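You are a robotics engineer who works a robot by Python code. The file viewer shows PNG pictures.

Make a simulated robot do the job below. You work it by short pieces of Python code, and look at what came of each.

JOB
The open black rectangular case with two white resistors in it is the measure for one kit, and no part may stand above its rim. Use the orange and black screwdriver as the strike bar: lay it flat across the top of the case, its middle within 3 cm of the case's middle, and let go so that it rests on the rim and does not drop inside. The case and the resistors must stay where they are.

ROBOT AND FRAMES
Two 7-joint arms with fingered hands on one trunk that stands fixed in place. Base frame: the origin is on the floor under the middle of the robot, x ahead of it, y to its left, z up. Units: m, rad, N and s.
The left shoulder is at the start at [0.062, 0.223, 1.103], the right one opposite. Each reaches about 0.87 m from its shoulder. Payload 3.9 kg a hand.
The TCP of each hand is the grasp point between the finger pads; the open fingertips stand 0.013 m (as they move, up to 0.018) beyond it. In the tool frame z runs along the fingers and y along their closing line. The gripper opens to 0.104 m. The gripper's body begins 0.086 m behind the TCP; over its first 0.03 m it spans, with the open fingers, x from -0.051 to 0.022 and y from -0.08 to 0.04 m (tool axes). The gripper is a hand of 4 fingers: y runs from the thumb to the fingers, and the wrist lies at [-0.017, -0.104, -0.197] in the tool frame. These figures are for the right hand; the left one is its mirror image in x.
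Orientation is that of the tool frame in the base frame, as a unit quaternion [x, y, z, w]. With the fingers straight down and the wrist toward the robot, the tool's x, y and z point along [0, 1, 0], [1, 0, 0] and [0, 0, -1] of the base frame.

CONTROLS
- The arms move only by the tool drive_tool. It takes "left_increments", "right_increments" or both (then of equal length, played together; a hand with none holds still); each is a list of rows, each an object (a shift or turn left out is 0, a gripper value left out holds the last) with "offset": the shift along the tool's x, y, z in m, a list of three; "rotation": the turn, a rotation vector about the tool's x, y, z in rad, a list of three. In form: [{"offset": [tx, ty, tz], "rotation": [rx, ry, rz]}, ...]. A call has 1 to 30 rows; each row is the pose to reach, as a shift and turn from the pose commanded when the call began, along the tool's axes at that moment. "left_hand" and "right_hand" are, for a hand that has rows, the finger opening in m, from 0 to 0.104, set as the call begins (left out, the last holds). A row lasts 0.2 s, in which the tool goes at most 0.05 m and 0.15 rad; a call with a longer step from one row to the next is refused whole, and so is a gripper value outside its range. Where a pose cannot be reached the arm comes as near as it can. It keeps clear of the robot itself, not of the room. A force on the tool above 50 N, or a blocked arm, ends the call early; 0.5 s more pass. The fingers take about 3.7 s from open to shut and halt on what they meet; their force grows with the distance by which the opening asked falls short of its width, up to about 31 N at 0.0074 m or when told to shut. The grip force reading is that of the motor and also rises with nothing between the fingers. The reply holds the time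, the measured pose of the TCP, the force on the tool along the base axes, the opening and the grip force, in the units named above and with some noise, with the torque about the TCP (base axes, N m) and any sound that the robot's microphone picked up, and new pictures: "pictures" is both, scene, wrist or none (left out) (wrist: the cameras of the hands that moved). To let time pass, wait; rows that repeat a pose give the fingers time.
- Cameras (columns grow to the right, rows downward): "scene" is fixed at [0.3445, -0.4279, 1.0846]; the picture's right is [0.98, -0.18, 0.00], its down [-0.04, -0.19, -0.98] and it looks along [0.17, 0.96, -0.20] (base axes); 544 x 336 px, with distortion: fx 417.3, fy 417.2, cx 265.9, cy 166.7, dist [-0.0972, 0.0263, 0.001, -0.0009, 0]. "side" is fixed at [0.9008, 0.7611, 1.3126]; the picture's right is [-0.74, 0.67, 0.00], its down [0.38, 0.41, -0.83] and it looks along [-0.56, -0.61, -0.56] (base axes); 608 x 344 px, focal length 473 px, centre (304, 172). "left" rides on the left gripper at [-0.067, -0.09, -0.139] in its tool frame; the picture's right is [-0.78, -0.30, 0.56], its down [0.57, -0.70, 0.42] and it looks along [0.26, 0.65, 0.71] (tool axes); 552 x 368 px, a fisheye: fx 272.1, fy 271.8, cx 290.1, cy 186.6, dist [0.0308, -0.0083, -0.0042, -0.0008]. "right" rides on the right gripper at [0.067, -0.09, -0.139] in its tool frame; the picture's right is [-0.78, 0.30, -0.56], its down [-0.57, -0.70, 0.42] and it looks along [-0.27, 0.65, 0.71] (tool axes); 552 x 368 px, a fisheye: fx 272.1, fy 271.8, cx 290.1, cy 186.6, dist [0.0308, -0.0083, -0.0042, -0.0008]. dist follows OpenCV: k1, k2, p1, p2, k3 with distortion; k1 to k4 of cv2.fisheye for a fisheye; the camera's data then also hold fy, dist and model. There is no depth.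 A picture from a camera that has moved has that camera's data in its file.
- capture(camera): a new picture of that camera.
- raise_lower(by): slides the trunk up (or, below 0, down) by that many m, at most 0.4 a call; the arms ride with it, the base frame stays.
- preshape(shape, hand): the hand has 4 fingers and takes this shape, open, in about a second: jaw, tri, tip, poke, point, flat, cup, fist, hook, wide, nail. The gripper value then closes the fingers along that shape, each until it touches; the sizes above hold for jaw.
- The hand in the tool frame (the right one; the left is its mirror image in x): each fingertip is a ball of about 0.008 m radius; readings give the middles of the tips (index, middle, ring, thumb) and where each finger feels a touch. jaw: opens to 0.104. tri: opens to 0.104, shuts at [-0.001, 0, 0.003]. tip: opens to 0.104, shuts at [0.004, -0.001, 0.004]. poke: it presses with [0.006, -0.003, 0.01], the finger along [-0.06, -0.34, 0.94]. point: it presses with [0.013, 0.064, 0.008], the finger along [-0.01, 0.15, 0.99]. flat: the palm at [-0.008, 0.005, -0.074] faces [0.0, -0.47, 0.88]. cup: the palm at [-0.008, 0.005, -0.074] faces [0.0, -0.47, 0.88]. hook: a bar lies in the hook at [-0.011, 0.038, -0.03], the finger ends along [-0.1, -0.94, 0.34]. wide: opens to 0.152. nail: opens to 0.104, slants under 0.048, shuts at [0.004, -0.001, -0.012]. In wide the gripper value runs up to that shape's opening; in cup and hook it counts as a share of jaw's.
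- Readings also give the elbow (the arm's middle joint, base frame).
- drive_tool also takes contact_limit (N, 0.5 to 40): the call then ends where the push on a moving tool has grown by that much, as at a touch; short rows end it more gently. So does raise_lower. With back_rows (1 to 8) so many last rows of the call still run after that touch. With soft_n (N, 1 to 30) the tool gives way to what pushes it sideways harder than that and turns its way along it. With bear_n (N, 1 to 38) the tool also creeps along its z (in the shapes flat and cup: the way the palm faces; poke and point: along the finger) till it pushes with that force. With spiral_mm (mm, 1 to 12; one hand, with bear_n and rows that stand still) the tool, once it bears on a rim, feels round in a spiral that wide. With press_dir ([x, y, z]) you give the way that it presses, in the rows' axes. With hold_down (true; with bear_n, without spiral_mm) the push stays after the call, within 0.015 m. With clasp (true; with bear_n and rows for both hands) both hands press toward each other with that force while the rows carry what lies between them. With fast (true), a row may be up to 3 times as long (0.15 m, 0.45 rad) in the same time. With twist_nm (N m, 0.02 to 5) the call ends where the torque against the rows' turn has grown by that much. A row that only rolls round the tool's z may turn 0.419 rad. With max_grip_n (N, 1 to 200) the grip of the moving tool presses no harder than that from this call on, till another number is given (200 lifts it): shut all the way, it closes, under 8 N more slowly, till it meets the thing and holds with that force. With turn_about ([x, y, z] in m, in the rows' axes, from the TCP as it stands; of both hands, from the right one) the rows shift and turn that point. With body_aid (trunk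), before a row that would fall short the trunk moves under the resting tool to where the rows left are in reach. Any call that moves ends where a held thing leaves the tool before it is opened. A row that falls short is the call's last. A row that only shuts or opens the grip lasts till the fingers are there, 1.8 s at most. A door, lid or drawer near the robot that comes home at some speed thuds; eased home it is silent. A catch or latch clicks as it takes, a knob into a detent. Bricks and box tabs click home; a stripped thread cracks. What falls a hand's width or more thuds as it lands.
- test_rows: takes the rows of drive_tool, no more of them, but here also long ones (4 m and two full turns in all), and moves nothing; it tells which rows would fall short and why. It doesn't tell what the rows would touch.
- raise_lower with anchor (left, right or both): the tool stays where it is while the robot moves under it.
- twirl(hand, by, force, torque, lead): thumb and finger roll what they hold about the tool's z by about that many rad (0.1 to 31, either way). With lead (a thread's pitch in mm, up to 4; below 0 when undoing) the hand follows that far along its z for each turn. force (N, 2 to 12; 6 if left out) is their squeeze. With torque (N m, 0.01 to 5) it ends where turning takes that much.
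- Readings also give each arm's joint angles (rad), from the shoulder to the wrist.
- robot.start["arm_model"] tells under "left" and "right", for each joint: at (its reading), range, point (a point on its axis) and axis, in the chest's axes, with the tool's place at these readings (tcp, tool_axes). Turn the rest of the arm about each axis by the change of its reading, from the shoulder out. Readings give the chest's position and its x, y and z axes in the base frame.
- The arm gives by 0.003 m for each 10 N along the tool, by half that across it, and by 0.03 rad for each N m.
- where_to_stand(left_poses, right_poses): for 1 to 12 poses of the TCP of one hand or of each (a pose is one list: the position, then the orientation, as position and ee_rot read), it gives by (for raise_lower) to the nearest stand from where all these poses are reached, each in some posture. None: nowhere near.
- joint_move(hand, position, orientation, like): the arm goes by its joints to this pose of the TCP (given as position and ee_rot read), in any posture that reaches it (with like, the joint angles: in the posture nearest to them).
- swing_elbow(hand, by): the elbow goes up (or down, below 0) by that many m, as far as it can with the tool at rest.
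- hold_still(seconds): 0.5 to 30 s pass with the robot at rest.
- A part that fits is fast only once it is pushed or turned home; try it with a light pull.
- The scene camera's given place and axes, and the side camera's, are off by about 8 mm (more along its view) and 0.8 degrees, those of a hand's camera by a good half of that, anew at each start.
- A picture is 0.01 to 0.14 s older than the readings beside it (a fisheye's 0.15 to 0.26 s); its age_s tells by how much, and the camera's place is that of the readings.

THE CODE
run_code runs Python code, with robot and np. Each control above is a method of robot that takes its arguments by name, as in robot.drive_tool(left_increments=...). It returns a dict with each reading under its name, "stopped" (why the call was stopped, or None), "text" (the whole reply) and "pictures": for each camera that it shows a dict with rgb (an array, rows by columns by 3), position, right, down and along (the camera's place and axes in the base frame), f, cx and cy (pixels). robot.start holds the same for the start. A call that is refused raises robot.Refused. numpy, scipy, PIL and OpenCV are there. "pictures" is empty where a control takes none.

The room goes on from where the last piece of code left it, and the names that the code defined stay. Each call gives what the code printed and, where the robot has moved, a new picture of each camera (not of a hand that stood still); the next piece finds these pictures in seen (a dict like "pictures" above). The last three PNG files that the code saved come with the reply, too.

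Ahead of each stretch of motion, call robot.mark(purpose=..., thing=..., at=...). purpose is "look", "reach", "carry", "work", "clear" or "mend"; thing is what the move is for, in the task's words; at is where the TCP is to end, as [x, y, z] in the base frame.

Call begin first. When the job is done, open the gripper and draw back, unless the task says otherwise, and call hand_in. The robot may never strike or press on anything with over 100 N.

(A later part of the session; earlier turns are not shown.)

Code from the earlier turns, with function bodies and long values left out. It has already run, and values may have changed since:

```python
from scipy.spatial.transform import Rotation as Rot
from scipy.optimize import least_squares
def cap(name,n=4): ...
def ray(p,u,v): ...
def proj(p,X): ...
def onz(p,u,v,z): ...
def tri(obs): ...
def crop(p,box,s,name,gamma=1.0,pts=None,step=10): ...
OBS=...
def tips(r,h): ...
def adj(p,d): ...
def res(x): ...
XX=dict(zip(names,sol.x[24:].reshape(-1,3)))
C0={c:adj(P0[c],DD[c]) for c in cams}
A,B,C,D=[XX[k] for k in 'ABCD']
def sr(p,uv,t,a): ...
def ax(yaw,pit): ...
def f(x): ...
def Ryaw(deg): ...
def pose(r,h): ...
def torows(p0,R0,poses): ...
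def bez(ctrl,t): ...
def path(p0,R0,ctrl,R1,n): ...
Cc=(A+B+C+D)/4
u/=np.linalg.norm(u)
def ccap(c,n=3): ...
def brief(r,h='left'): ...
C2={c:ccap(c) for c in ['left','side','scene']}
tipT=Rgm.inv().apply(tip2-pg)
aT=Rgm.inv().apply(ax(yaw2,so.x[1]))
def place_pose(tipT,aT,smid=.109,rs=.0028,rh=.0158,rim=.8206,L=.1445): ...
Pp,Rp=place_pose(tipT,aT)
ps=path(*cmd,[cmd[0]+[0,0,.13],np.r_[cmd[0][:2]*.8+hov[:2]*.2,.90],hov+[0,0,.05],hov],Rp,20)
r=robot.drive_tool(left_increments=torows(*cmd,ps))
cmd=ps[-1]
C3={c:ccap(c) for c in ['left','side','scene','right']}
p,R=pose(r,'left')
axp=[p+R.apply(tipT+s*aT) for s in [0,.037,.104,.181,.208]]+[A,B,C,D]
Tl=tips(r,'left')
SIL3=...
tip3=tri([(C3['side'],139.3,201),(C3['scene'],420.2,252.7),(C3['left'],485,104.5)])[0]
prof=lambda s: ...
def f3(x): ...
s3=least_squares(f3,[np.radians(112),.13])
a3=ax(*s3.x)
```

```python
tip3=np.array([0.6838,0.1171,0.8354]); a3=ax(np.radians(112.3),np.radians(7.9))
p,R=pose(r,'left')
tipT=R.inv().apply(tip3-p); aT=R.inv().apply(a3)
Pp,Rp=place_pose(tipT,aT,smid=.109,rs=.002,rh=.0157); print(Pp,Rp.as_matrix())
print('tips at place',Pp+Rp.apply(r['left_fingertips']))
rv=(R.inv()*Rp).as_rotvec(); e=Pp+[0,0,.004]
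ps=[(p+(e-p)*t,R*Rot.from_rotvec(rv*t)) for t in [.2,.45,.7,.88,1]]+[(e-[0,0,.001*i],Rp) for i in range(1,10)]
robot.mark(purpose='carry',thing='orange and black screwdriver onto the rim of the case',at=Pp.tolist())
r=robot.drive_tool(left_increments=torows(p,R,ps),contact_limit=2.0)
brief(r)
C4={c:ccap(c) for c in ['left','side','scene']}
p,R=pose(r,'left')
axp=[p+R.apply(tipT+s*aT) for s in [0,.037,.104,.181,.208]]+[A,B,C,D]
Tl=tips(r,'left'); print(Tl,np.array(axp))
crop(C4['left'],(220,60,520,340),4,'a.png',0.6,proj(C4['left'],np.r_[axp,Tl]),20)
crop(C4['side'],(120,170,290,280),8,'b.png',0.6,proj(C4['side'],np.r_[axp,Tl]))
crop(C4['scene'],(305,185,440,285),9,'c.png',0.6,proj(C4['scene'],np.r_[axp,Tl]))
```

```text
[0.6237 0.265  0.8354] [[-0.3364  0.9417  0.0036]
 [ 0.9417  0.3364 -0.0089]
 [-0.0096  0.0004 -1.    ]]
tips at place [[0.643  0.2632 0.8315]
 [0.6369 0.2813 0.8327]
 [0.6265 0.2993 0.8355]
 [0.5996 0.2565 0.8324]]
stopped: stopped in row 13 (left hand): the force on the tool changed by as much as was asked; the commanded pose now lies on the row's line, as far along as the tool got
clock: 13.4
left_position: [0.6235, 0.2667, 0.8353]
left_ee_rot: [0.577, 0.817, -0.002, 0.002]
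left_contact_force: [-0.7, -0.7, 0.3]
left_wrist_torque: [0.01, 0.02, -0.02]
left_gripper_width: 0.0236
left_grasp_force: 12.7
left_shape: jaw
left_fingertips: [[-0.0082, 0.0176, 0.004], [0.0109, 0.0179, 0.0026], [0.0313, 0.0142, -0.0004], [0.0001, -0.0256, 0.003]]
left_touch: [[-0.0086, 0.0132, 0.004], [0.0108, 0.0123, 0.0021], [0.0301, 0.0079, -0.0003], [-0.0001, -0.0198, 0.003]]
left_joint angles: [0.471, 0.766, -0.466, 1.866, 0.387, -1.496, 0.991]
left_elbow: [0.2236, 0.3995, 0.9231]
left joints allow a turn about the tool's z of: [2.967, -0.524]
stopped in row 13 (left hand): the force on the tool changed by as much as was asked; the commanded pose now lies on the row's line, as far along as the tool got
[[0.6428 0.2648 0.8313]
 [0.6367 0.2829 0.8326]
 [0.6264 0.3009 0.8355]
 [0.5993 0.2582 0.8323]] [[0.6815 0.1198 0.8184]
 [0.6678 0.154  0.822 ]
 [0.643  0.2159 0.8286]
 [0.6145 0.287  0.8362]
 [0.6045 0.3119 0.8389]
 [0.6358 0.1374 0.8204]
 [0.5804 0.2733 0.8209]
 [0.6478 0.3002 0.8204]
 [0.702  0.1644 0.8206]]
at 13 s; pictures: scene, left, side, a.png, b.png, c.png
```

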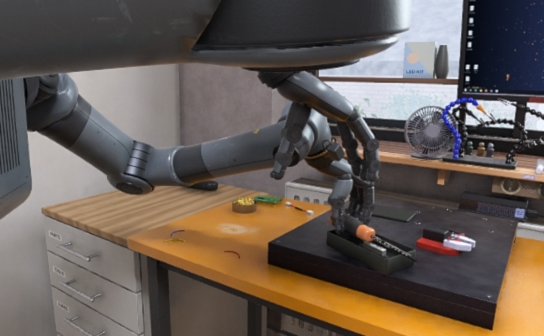

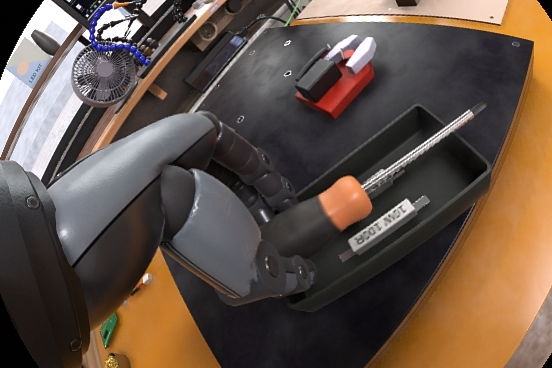

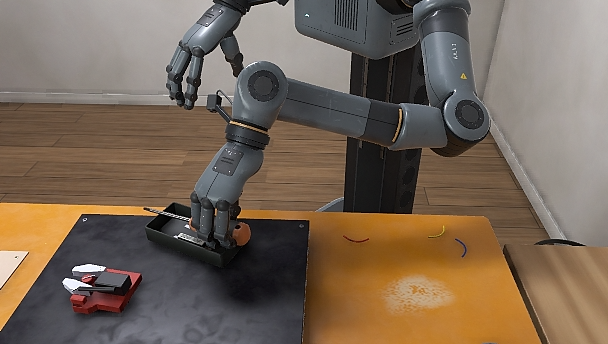

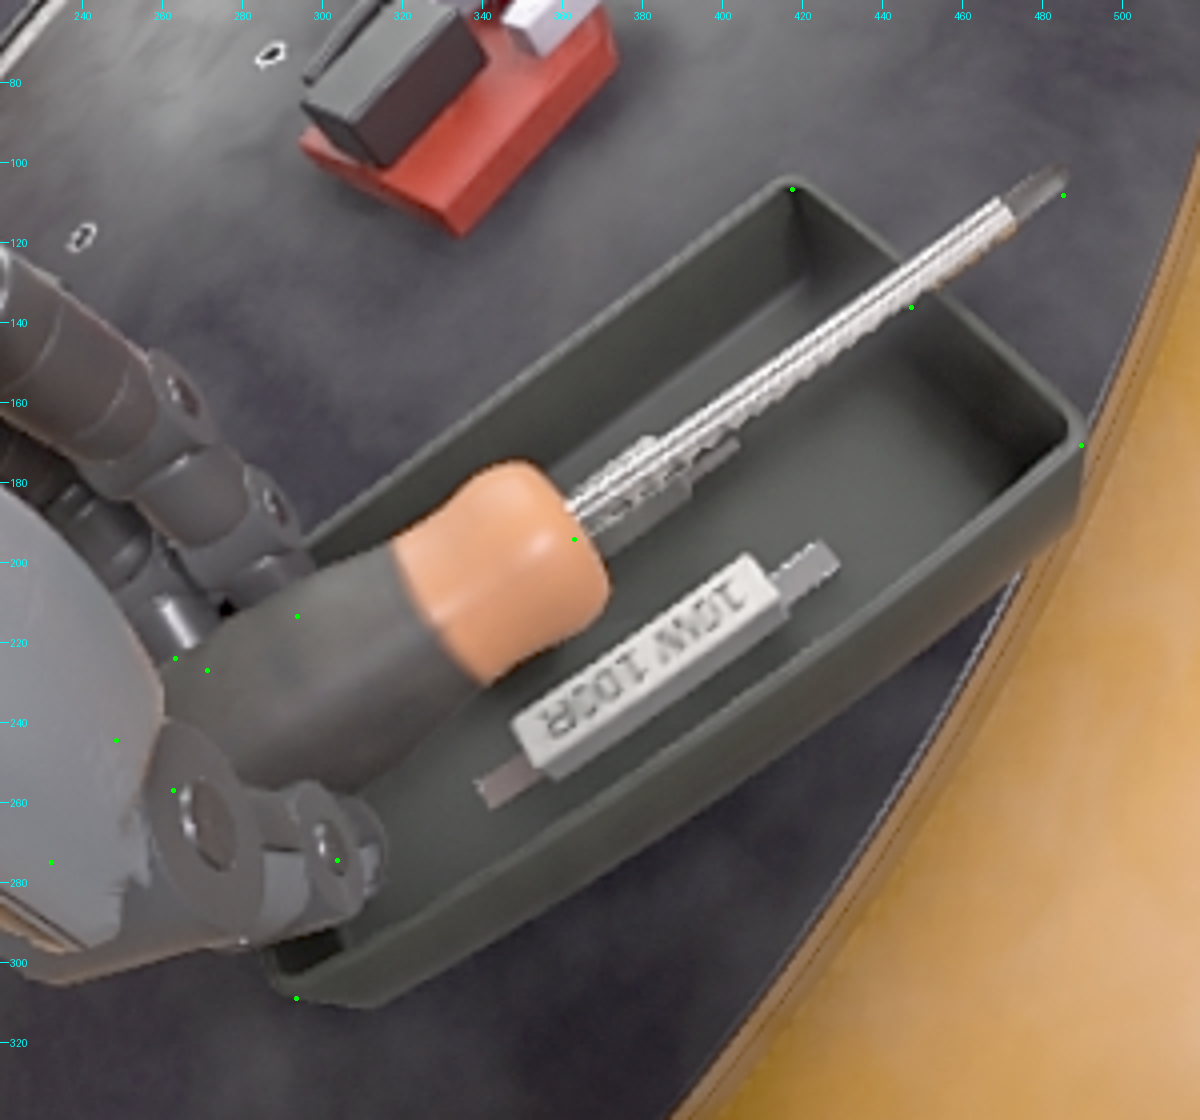

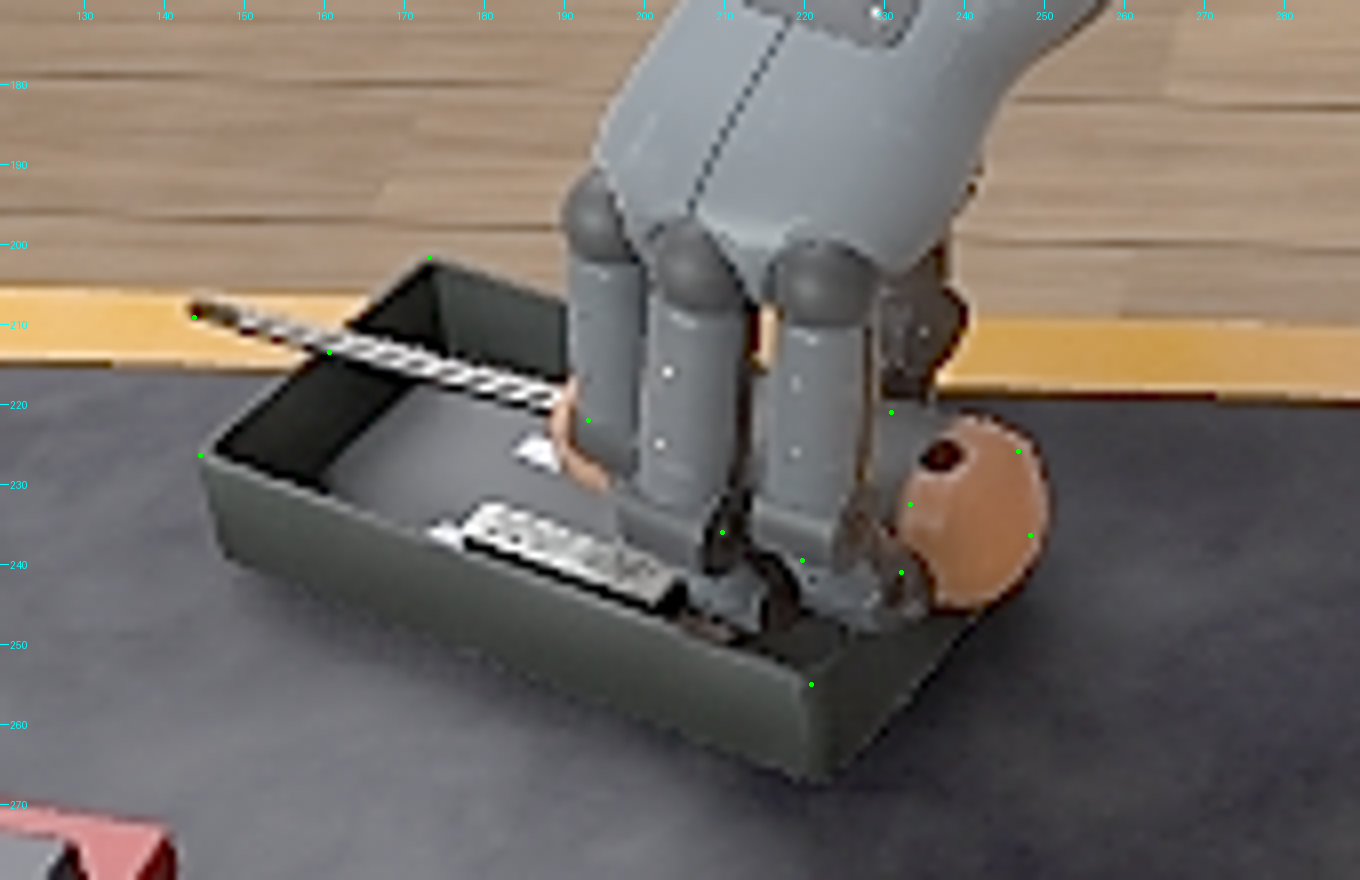

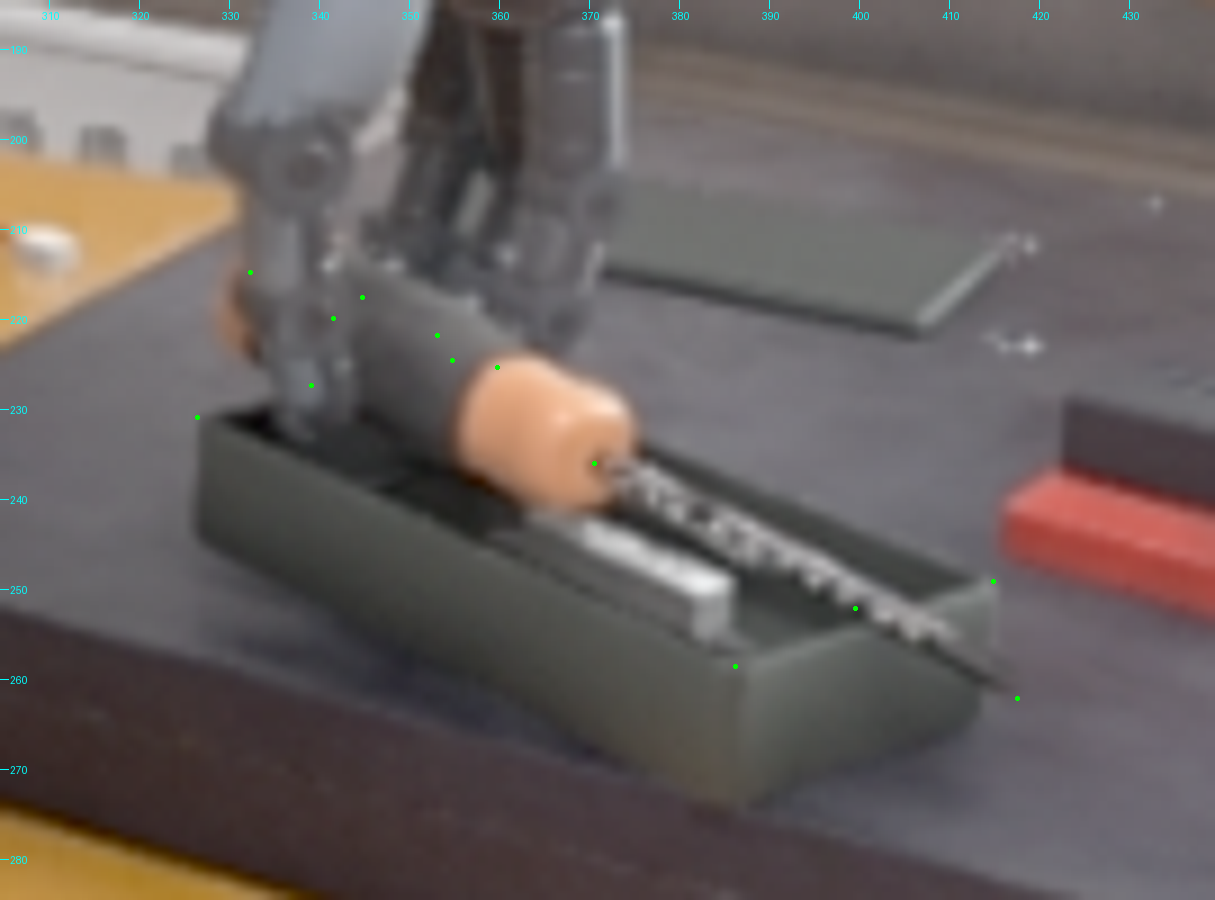

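```python
robot.mark(purpose='clear',thing='orange and black screwdriver',at=p.tolist())
r=robot.drive_tool(left_increments=[{'offset':[0,0,0]}],left_hand=0.052)
brief(r)
C5={c:ccap(c) for c in ['left','side','scene']}
crop(C5['left'],(220,60,520,340),4,'a.png',0.6,proj(C5['left'],axp),20)
crop(C5['side'],(120,170,290,280),8,'b.png',0.6,proj(C5['side'],axp))
crop(C5['scene'],(305,185,440,285),9,'c.png',0.6,proj(C5['scene'],axp))
```

```text
stopped: None
clock: 14.8
left_position: [0.6236, 0.2668, 0.8349]
left_ee_rot: [0.577, 0.817, -0.002, 0.004]
left_contact_force: [0.0, -0.2, 0.2]
left_mean force: [-0.08, -0.15, 0.31]
left_wrist_torque: [0.0, 0.03, 0.0]
left_gripper_width: 0.0512
left_grasp_force: 0.2
left_shape: jaw
left_fingertips: [[-0.0104, 0.0341, 0.0044], [0.0107, 0.0324, 0.0043], [0.0324, 0.0345, 0.0006], [0.0005, -0.0353, 0.0027]]
left_joint angles: [0.471, 0.766, -0.466, 1.866, 0.386, -1.494, 0.991]
left_elbow: [0.2236, 0.3995, 0.9231]
left joints allow a turn about the tool's z of: [2.967, -0.524]
at 15 s; pictures: scene, left, side, a.png, b.png, c.png
```

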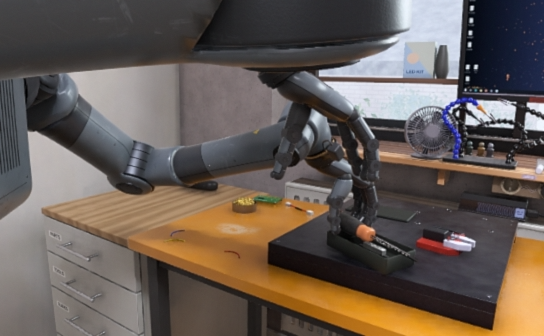

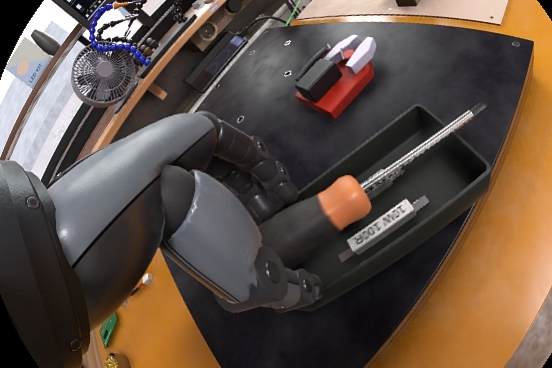

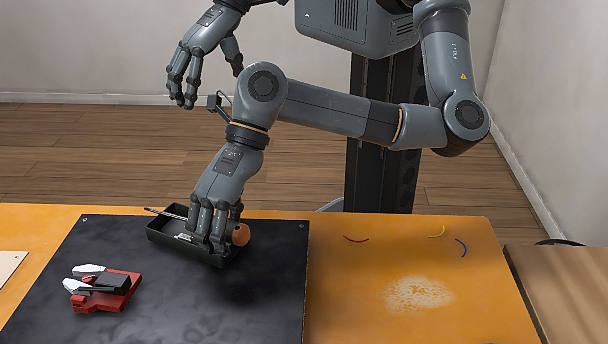

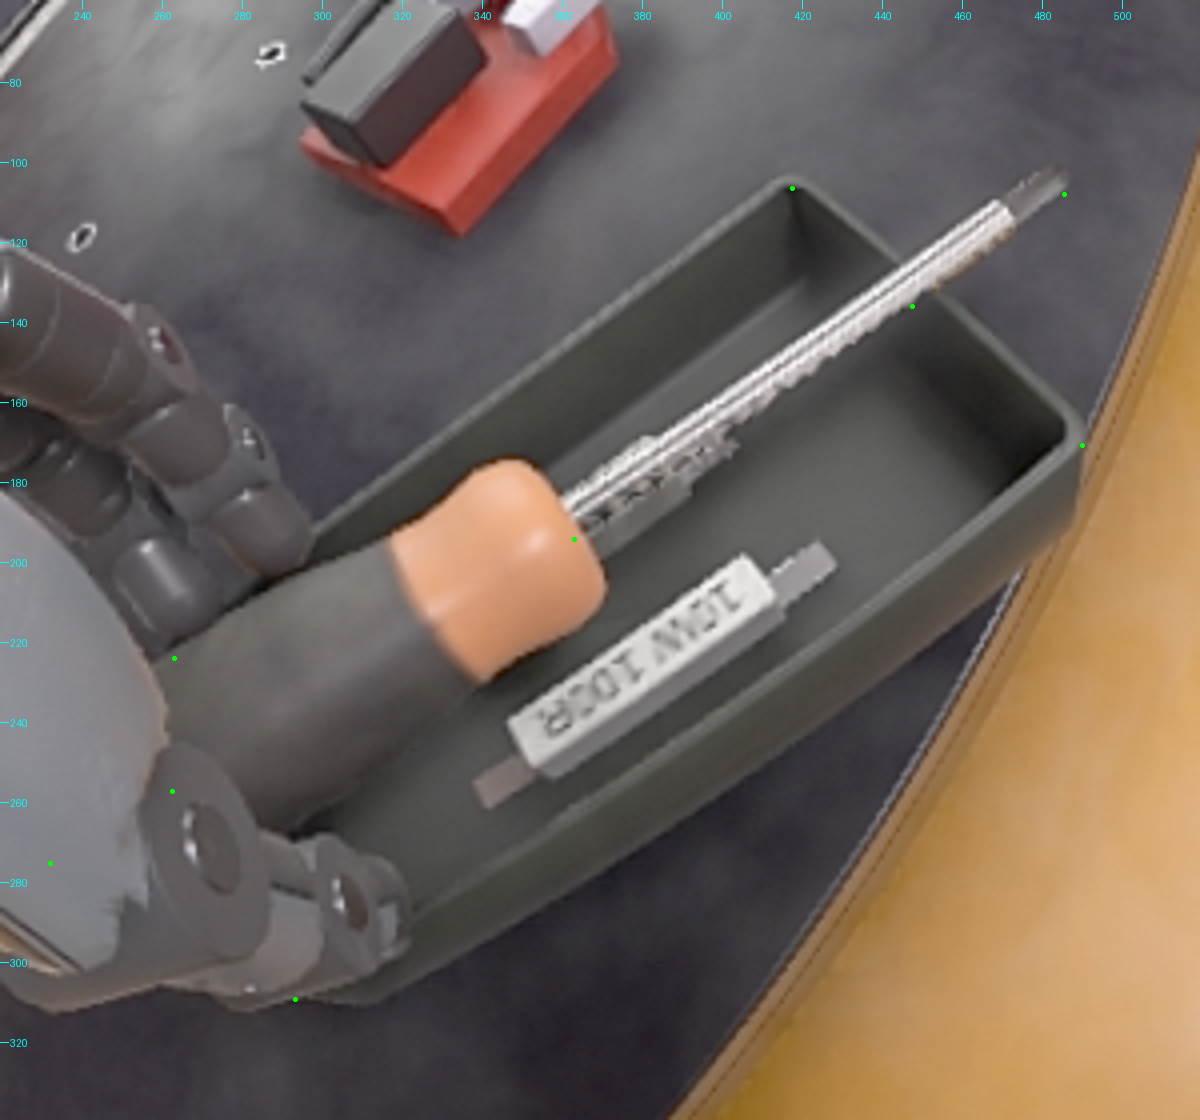

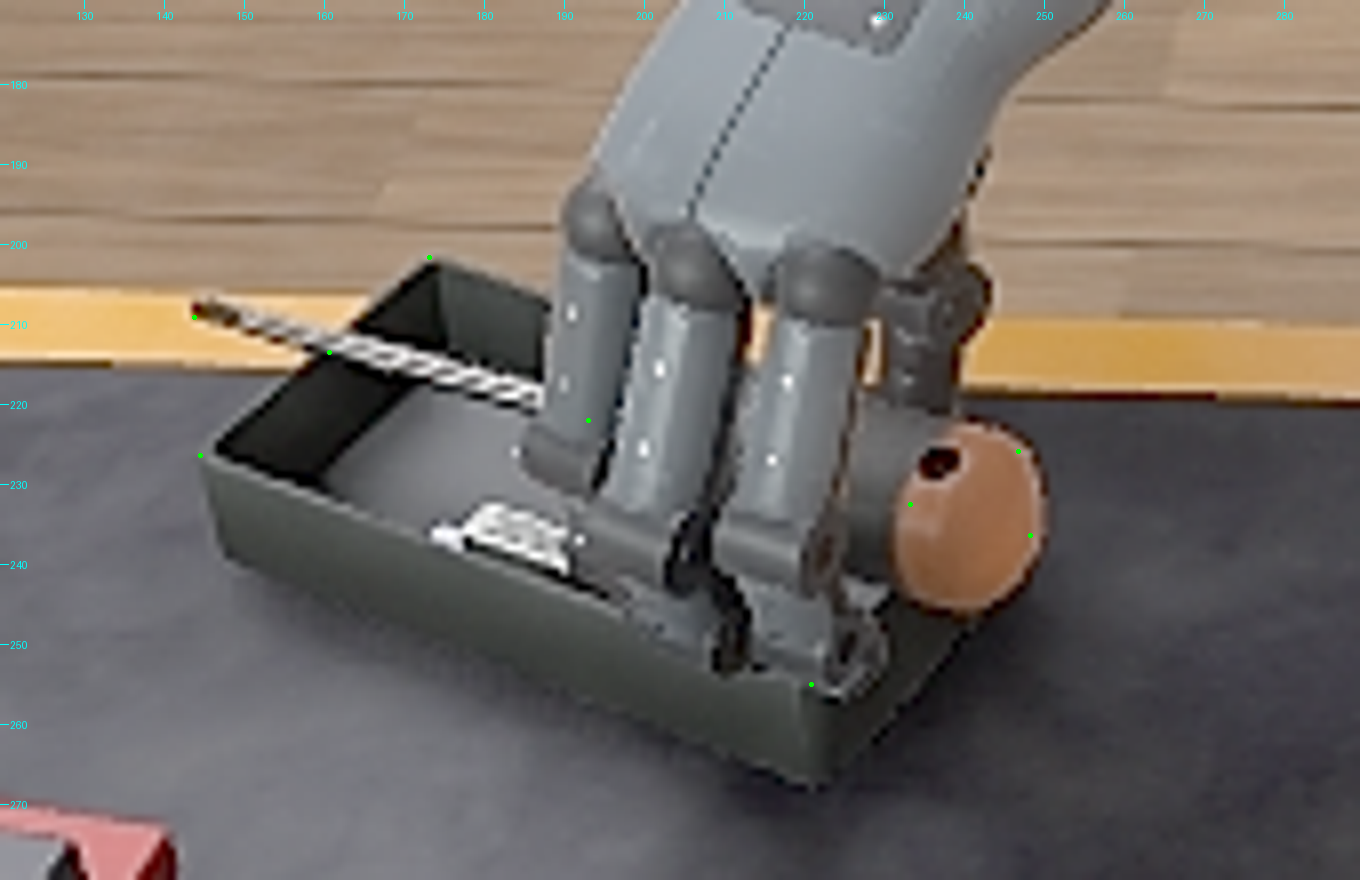

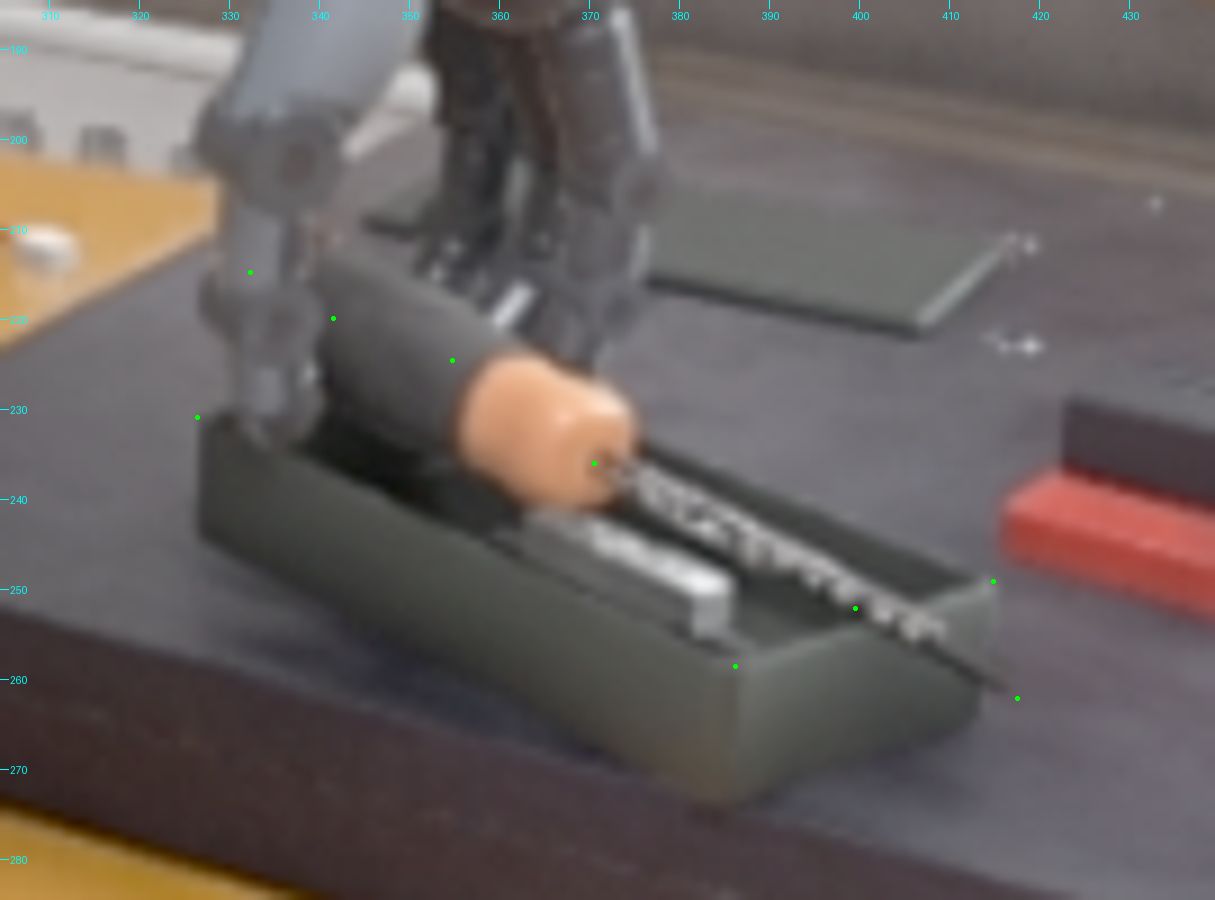

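```python
p,R=pose(r,'left')
end=np.array([.555,.375,.97])
ps=path(p,R,[p+[0,0,.06],p+[0,0,.12]+.03*u,end],R,11)
rows=torows(p,R,ps)
t=robot.test_rows(left_increments=rows)['text'];print(t)
if t.startswith('every'):
    robot.mark(purpose='clear',thing='orange and black screwdriver',at=end.tolist())
    r=robot.drive_tool(left_increments=rows,left_hand=0.104)
    brief(r)
C6={c:ccap(c) for c in ['left','side','scene','right']}
crop(C6['right'],(70,70,280,200),6,'a.png',0.6,proj(C6['right'],axp))
crop(C6['side'],(120,170,290,280),8,'b.png',0.6,proj(C6['side'],axp))
crop(C6['scene'],(305,185,440,285),9,'c.png',0.6,proj(C6['scene'],axp))
```

```text
every row is in reach
left fingertips at the last pose, as now bent (base frame): [[0.591, 0.377, 0.967], [0.583, 0.396, 0.967], [0.577, 0.416, 0.969], [0.522, 0.363, 0.968]]
stopped: None
clock: 17.5
left_position: [0.5559, 0.3749, 0.9713]
left_ee_rot: [0.577, 0.817, -0.002, 0.004]
left_contact_force: [-0.1, 0.3, -0.4]
left_wrist_torque: [0.02, 0.03, 0.03]
left_gripper_width: 0.0973
left_grasp_force: 0.0
left_shape: jaw
left_fingertips: [[-0.0117, 0.0595, 0.0034], [0.0118, 0.0595, 0.0035], [0.035, 0.06, 0.0009], [-0.0007, -0.0594, 0.0012]]
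left_joint angles: [0.349, 0.967, 0.009, 2.105, 0.703, -1.726, 0.778]
left_elbow: [0.1851, 0.4546, 0.9641]
left joints allow a turn about the tool's z of: [3.665, -2.094]
at 19 s; pictures: scene, left, side, a.png, b.png, c.png
```

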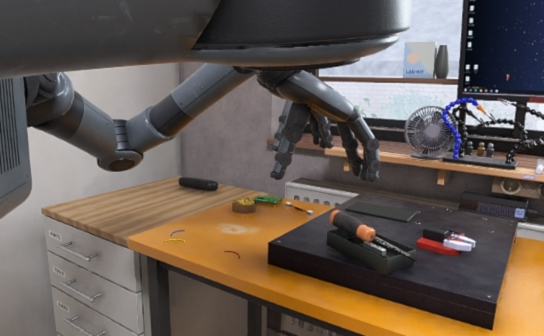

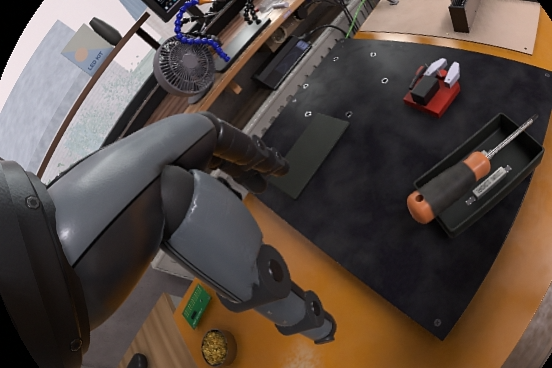

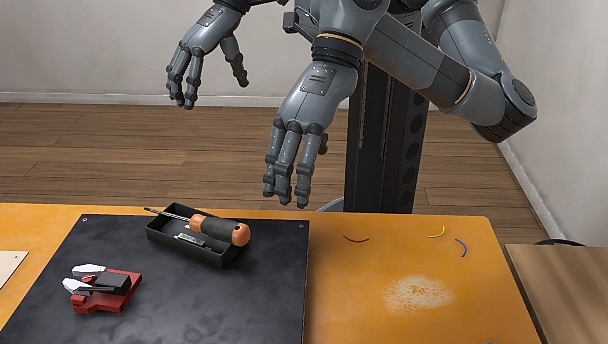

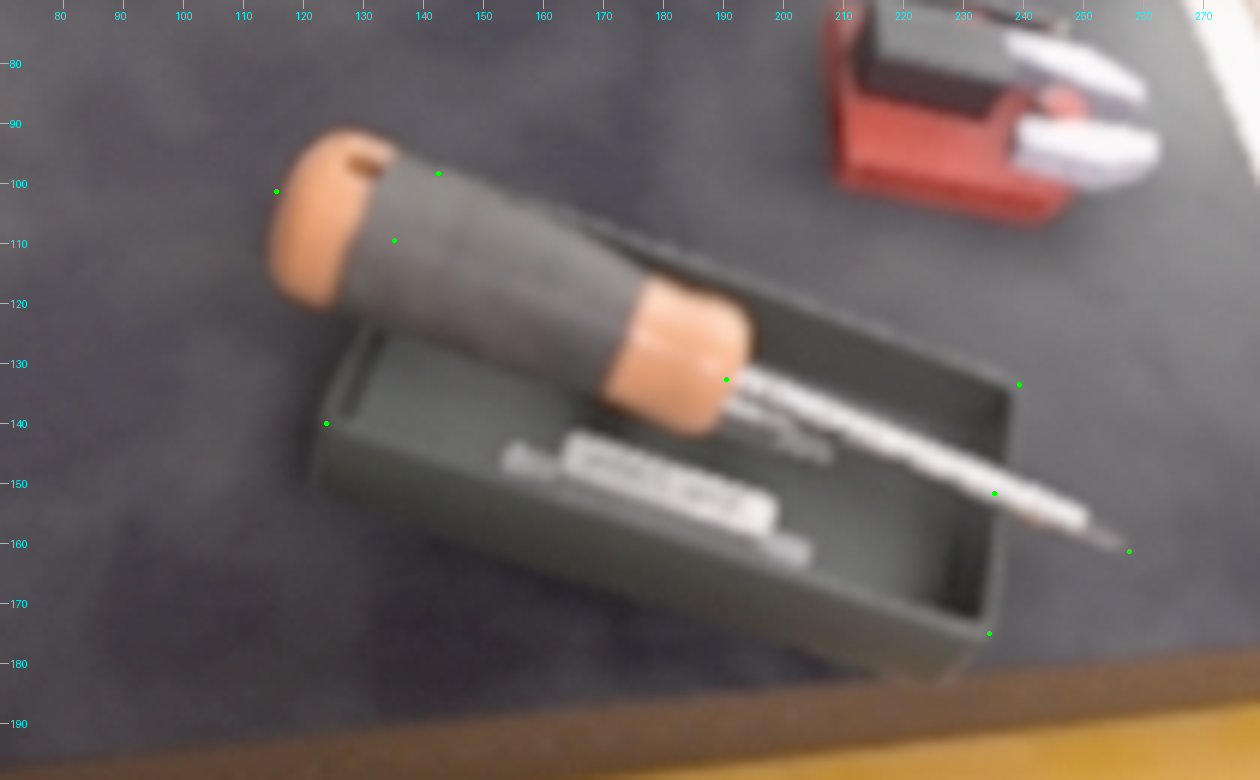

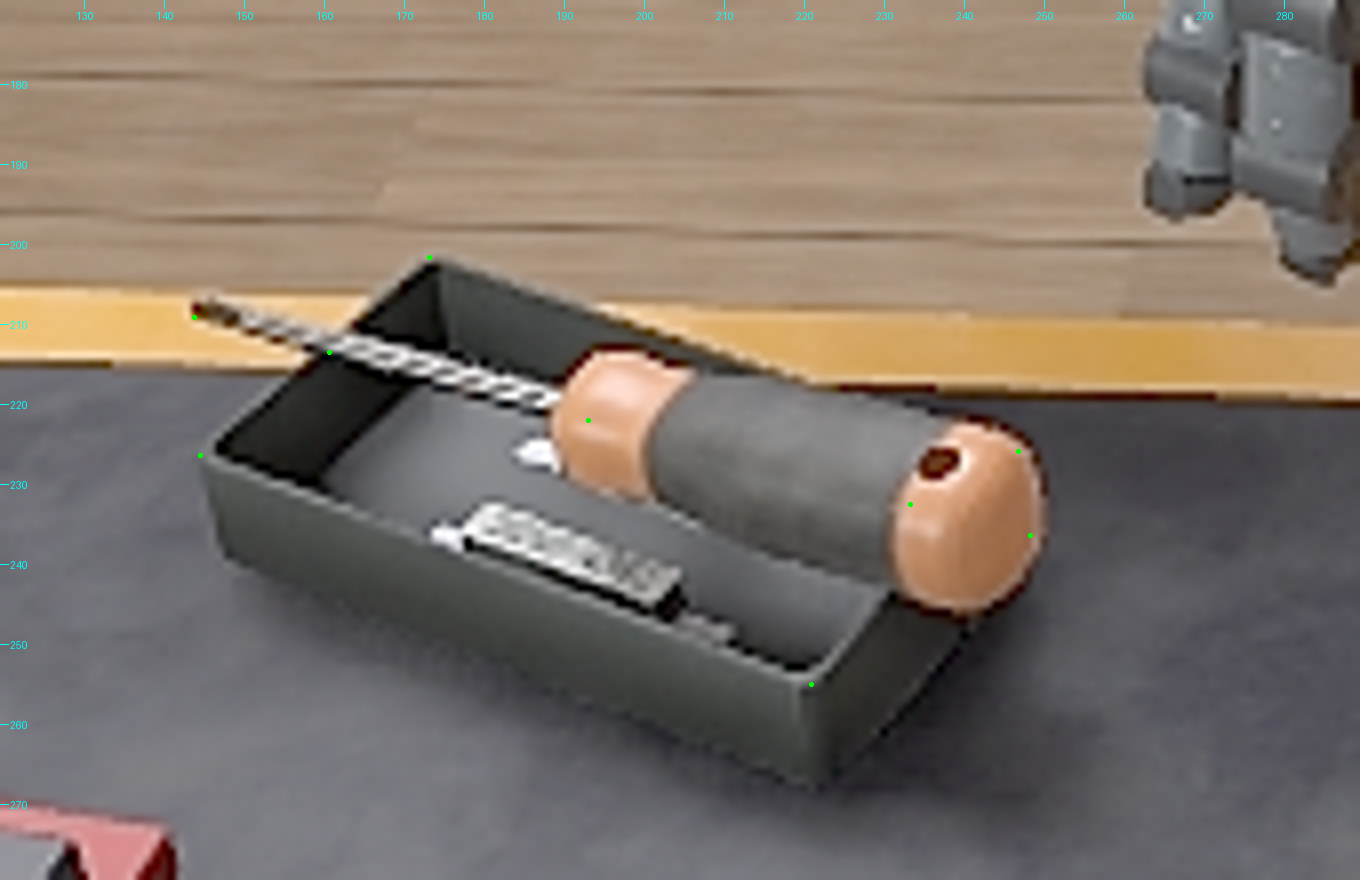

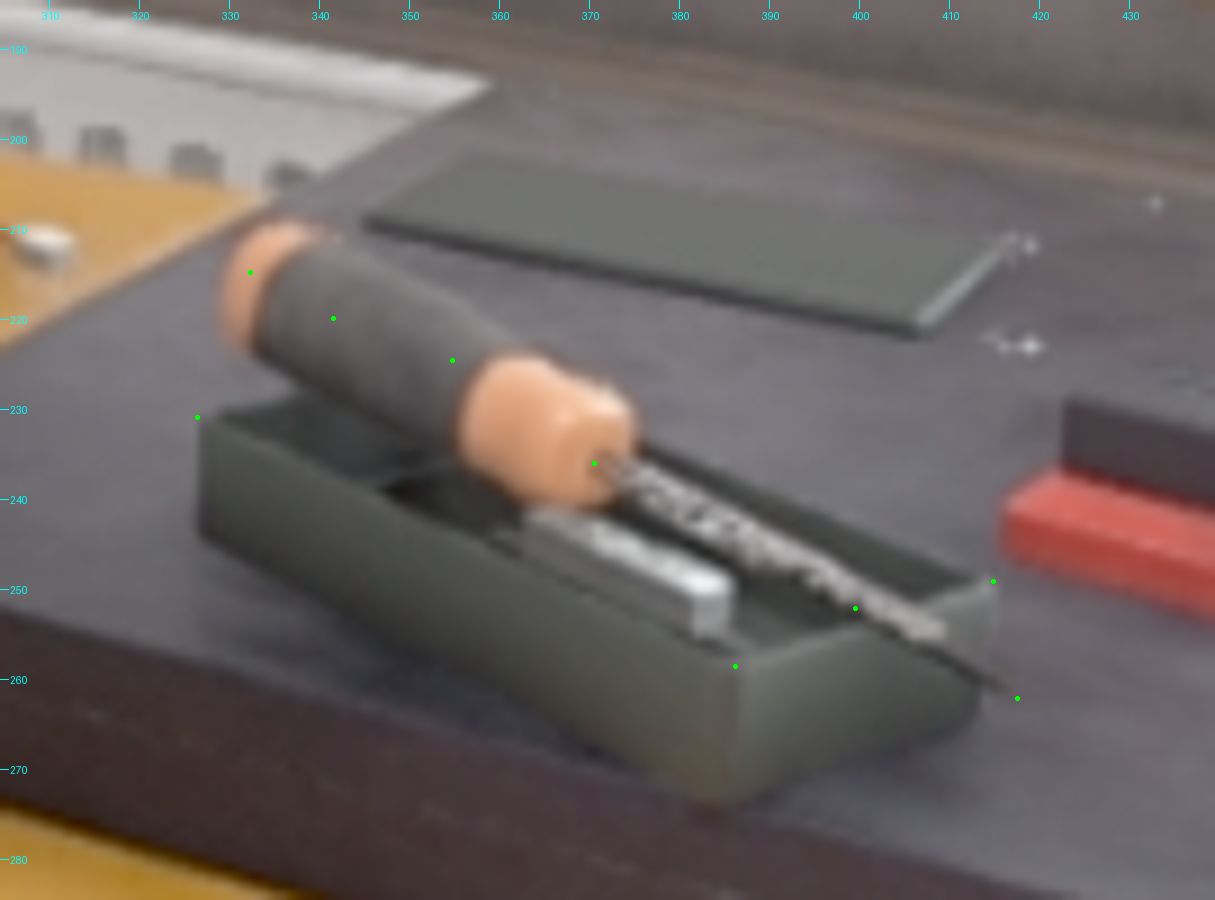

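```python
t,e=tri([(C6['side'],143.5,208),(C6['scene'],417,261.5),(C6['right'],257.5,160.5)]);print(t,e)
m,e=tri([(C6['scene'],371,236),(C6['right'],190.5,131.5)]);print(m,e)
print('offset of middle',np.linalg.norm((m-Cc)[:2]),'tilt',np.degrees(np.arcsin((m-t)[2]/np.linalg.norm(m-t))))
```

```text
[0.6811 0.1202 0.82  ] [array([0.4, 0.4]), array([ 0.2, -0.4]), array([0.4, 0.3])]
[0.6448 0.2173 0.828 ] [array([ 0.1, -0.1]), array([-0.1,  0.1])]
offset of middle 0.0036616762754878725 tilt 4.421424231366031
at 19 s; pictures: none, as the robot has not moved
```

Request:
hand_in()

```text
Handed in.
```

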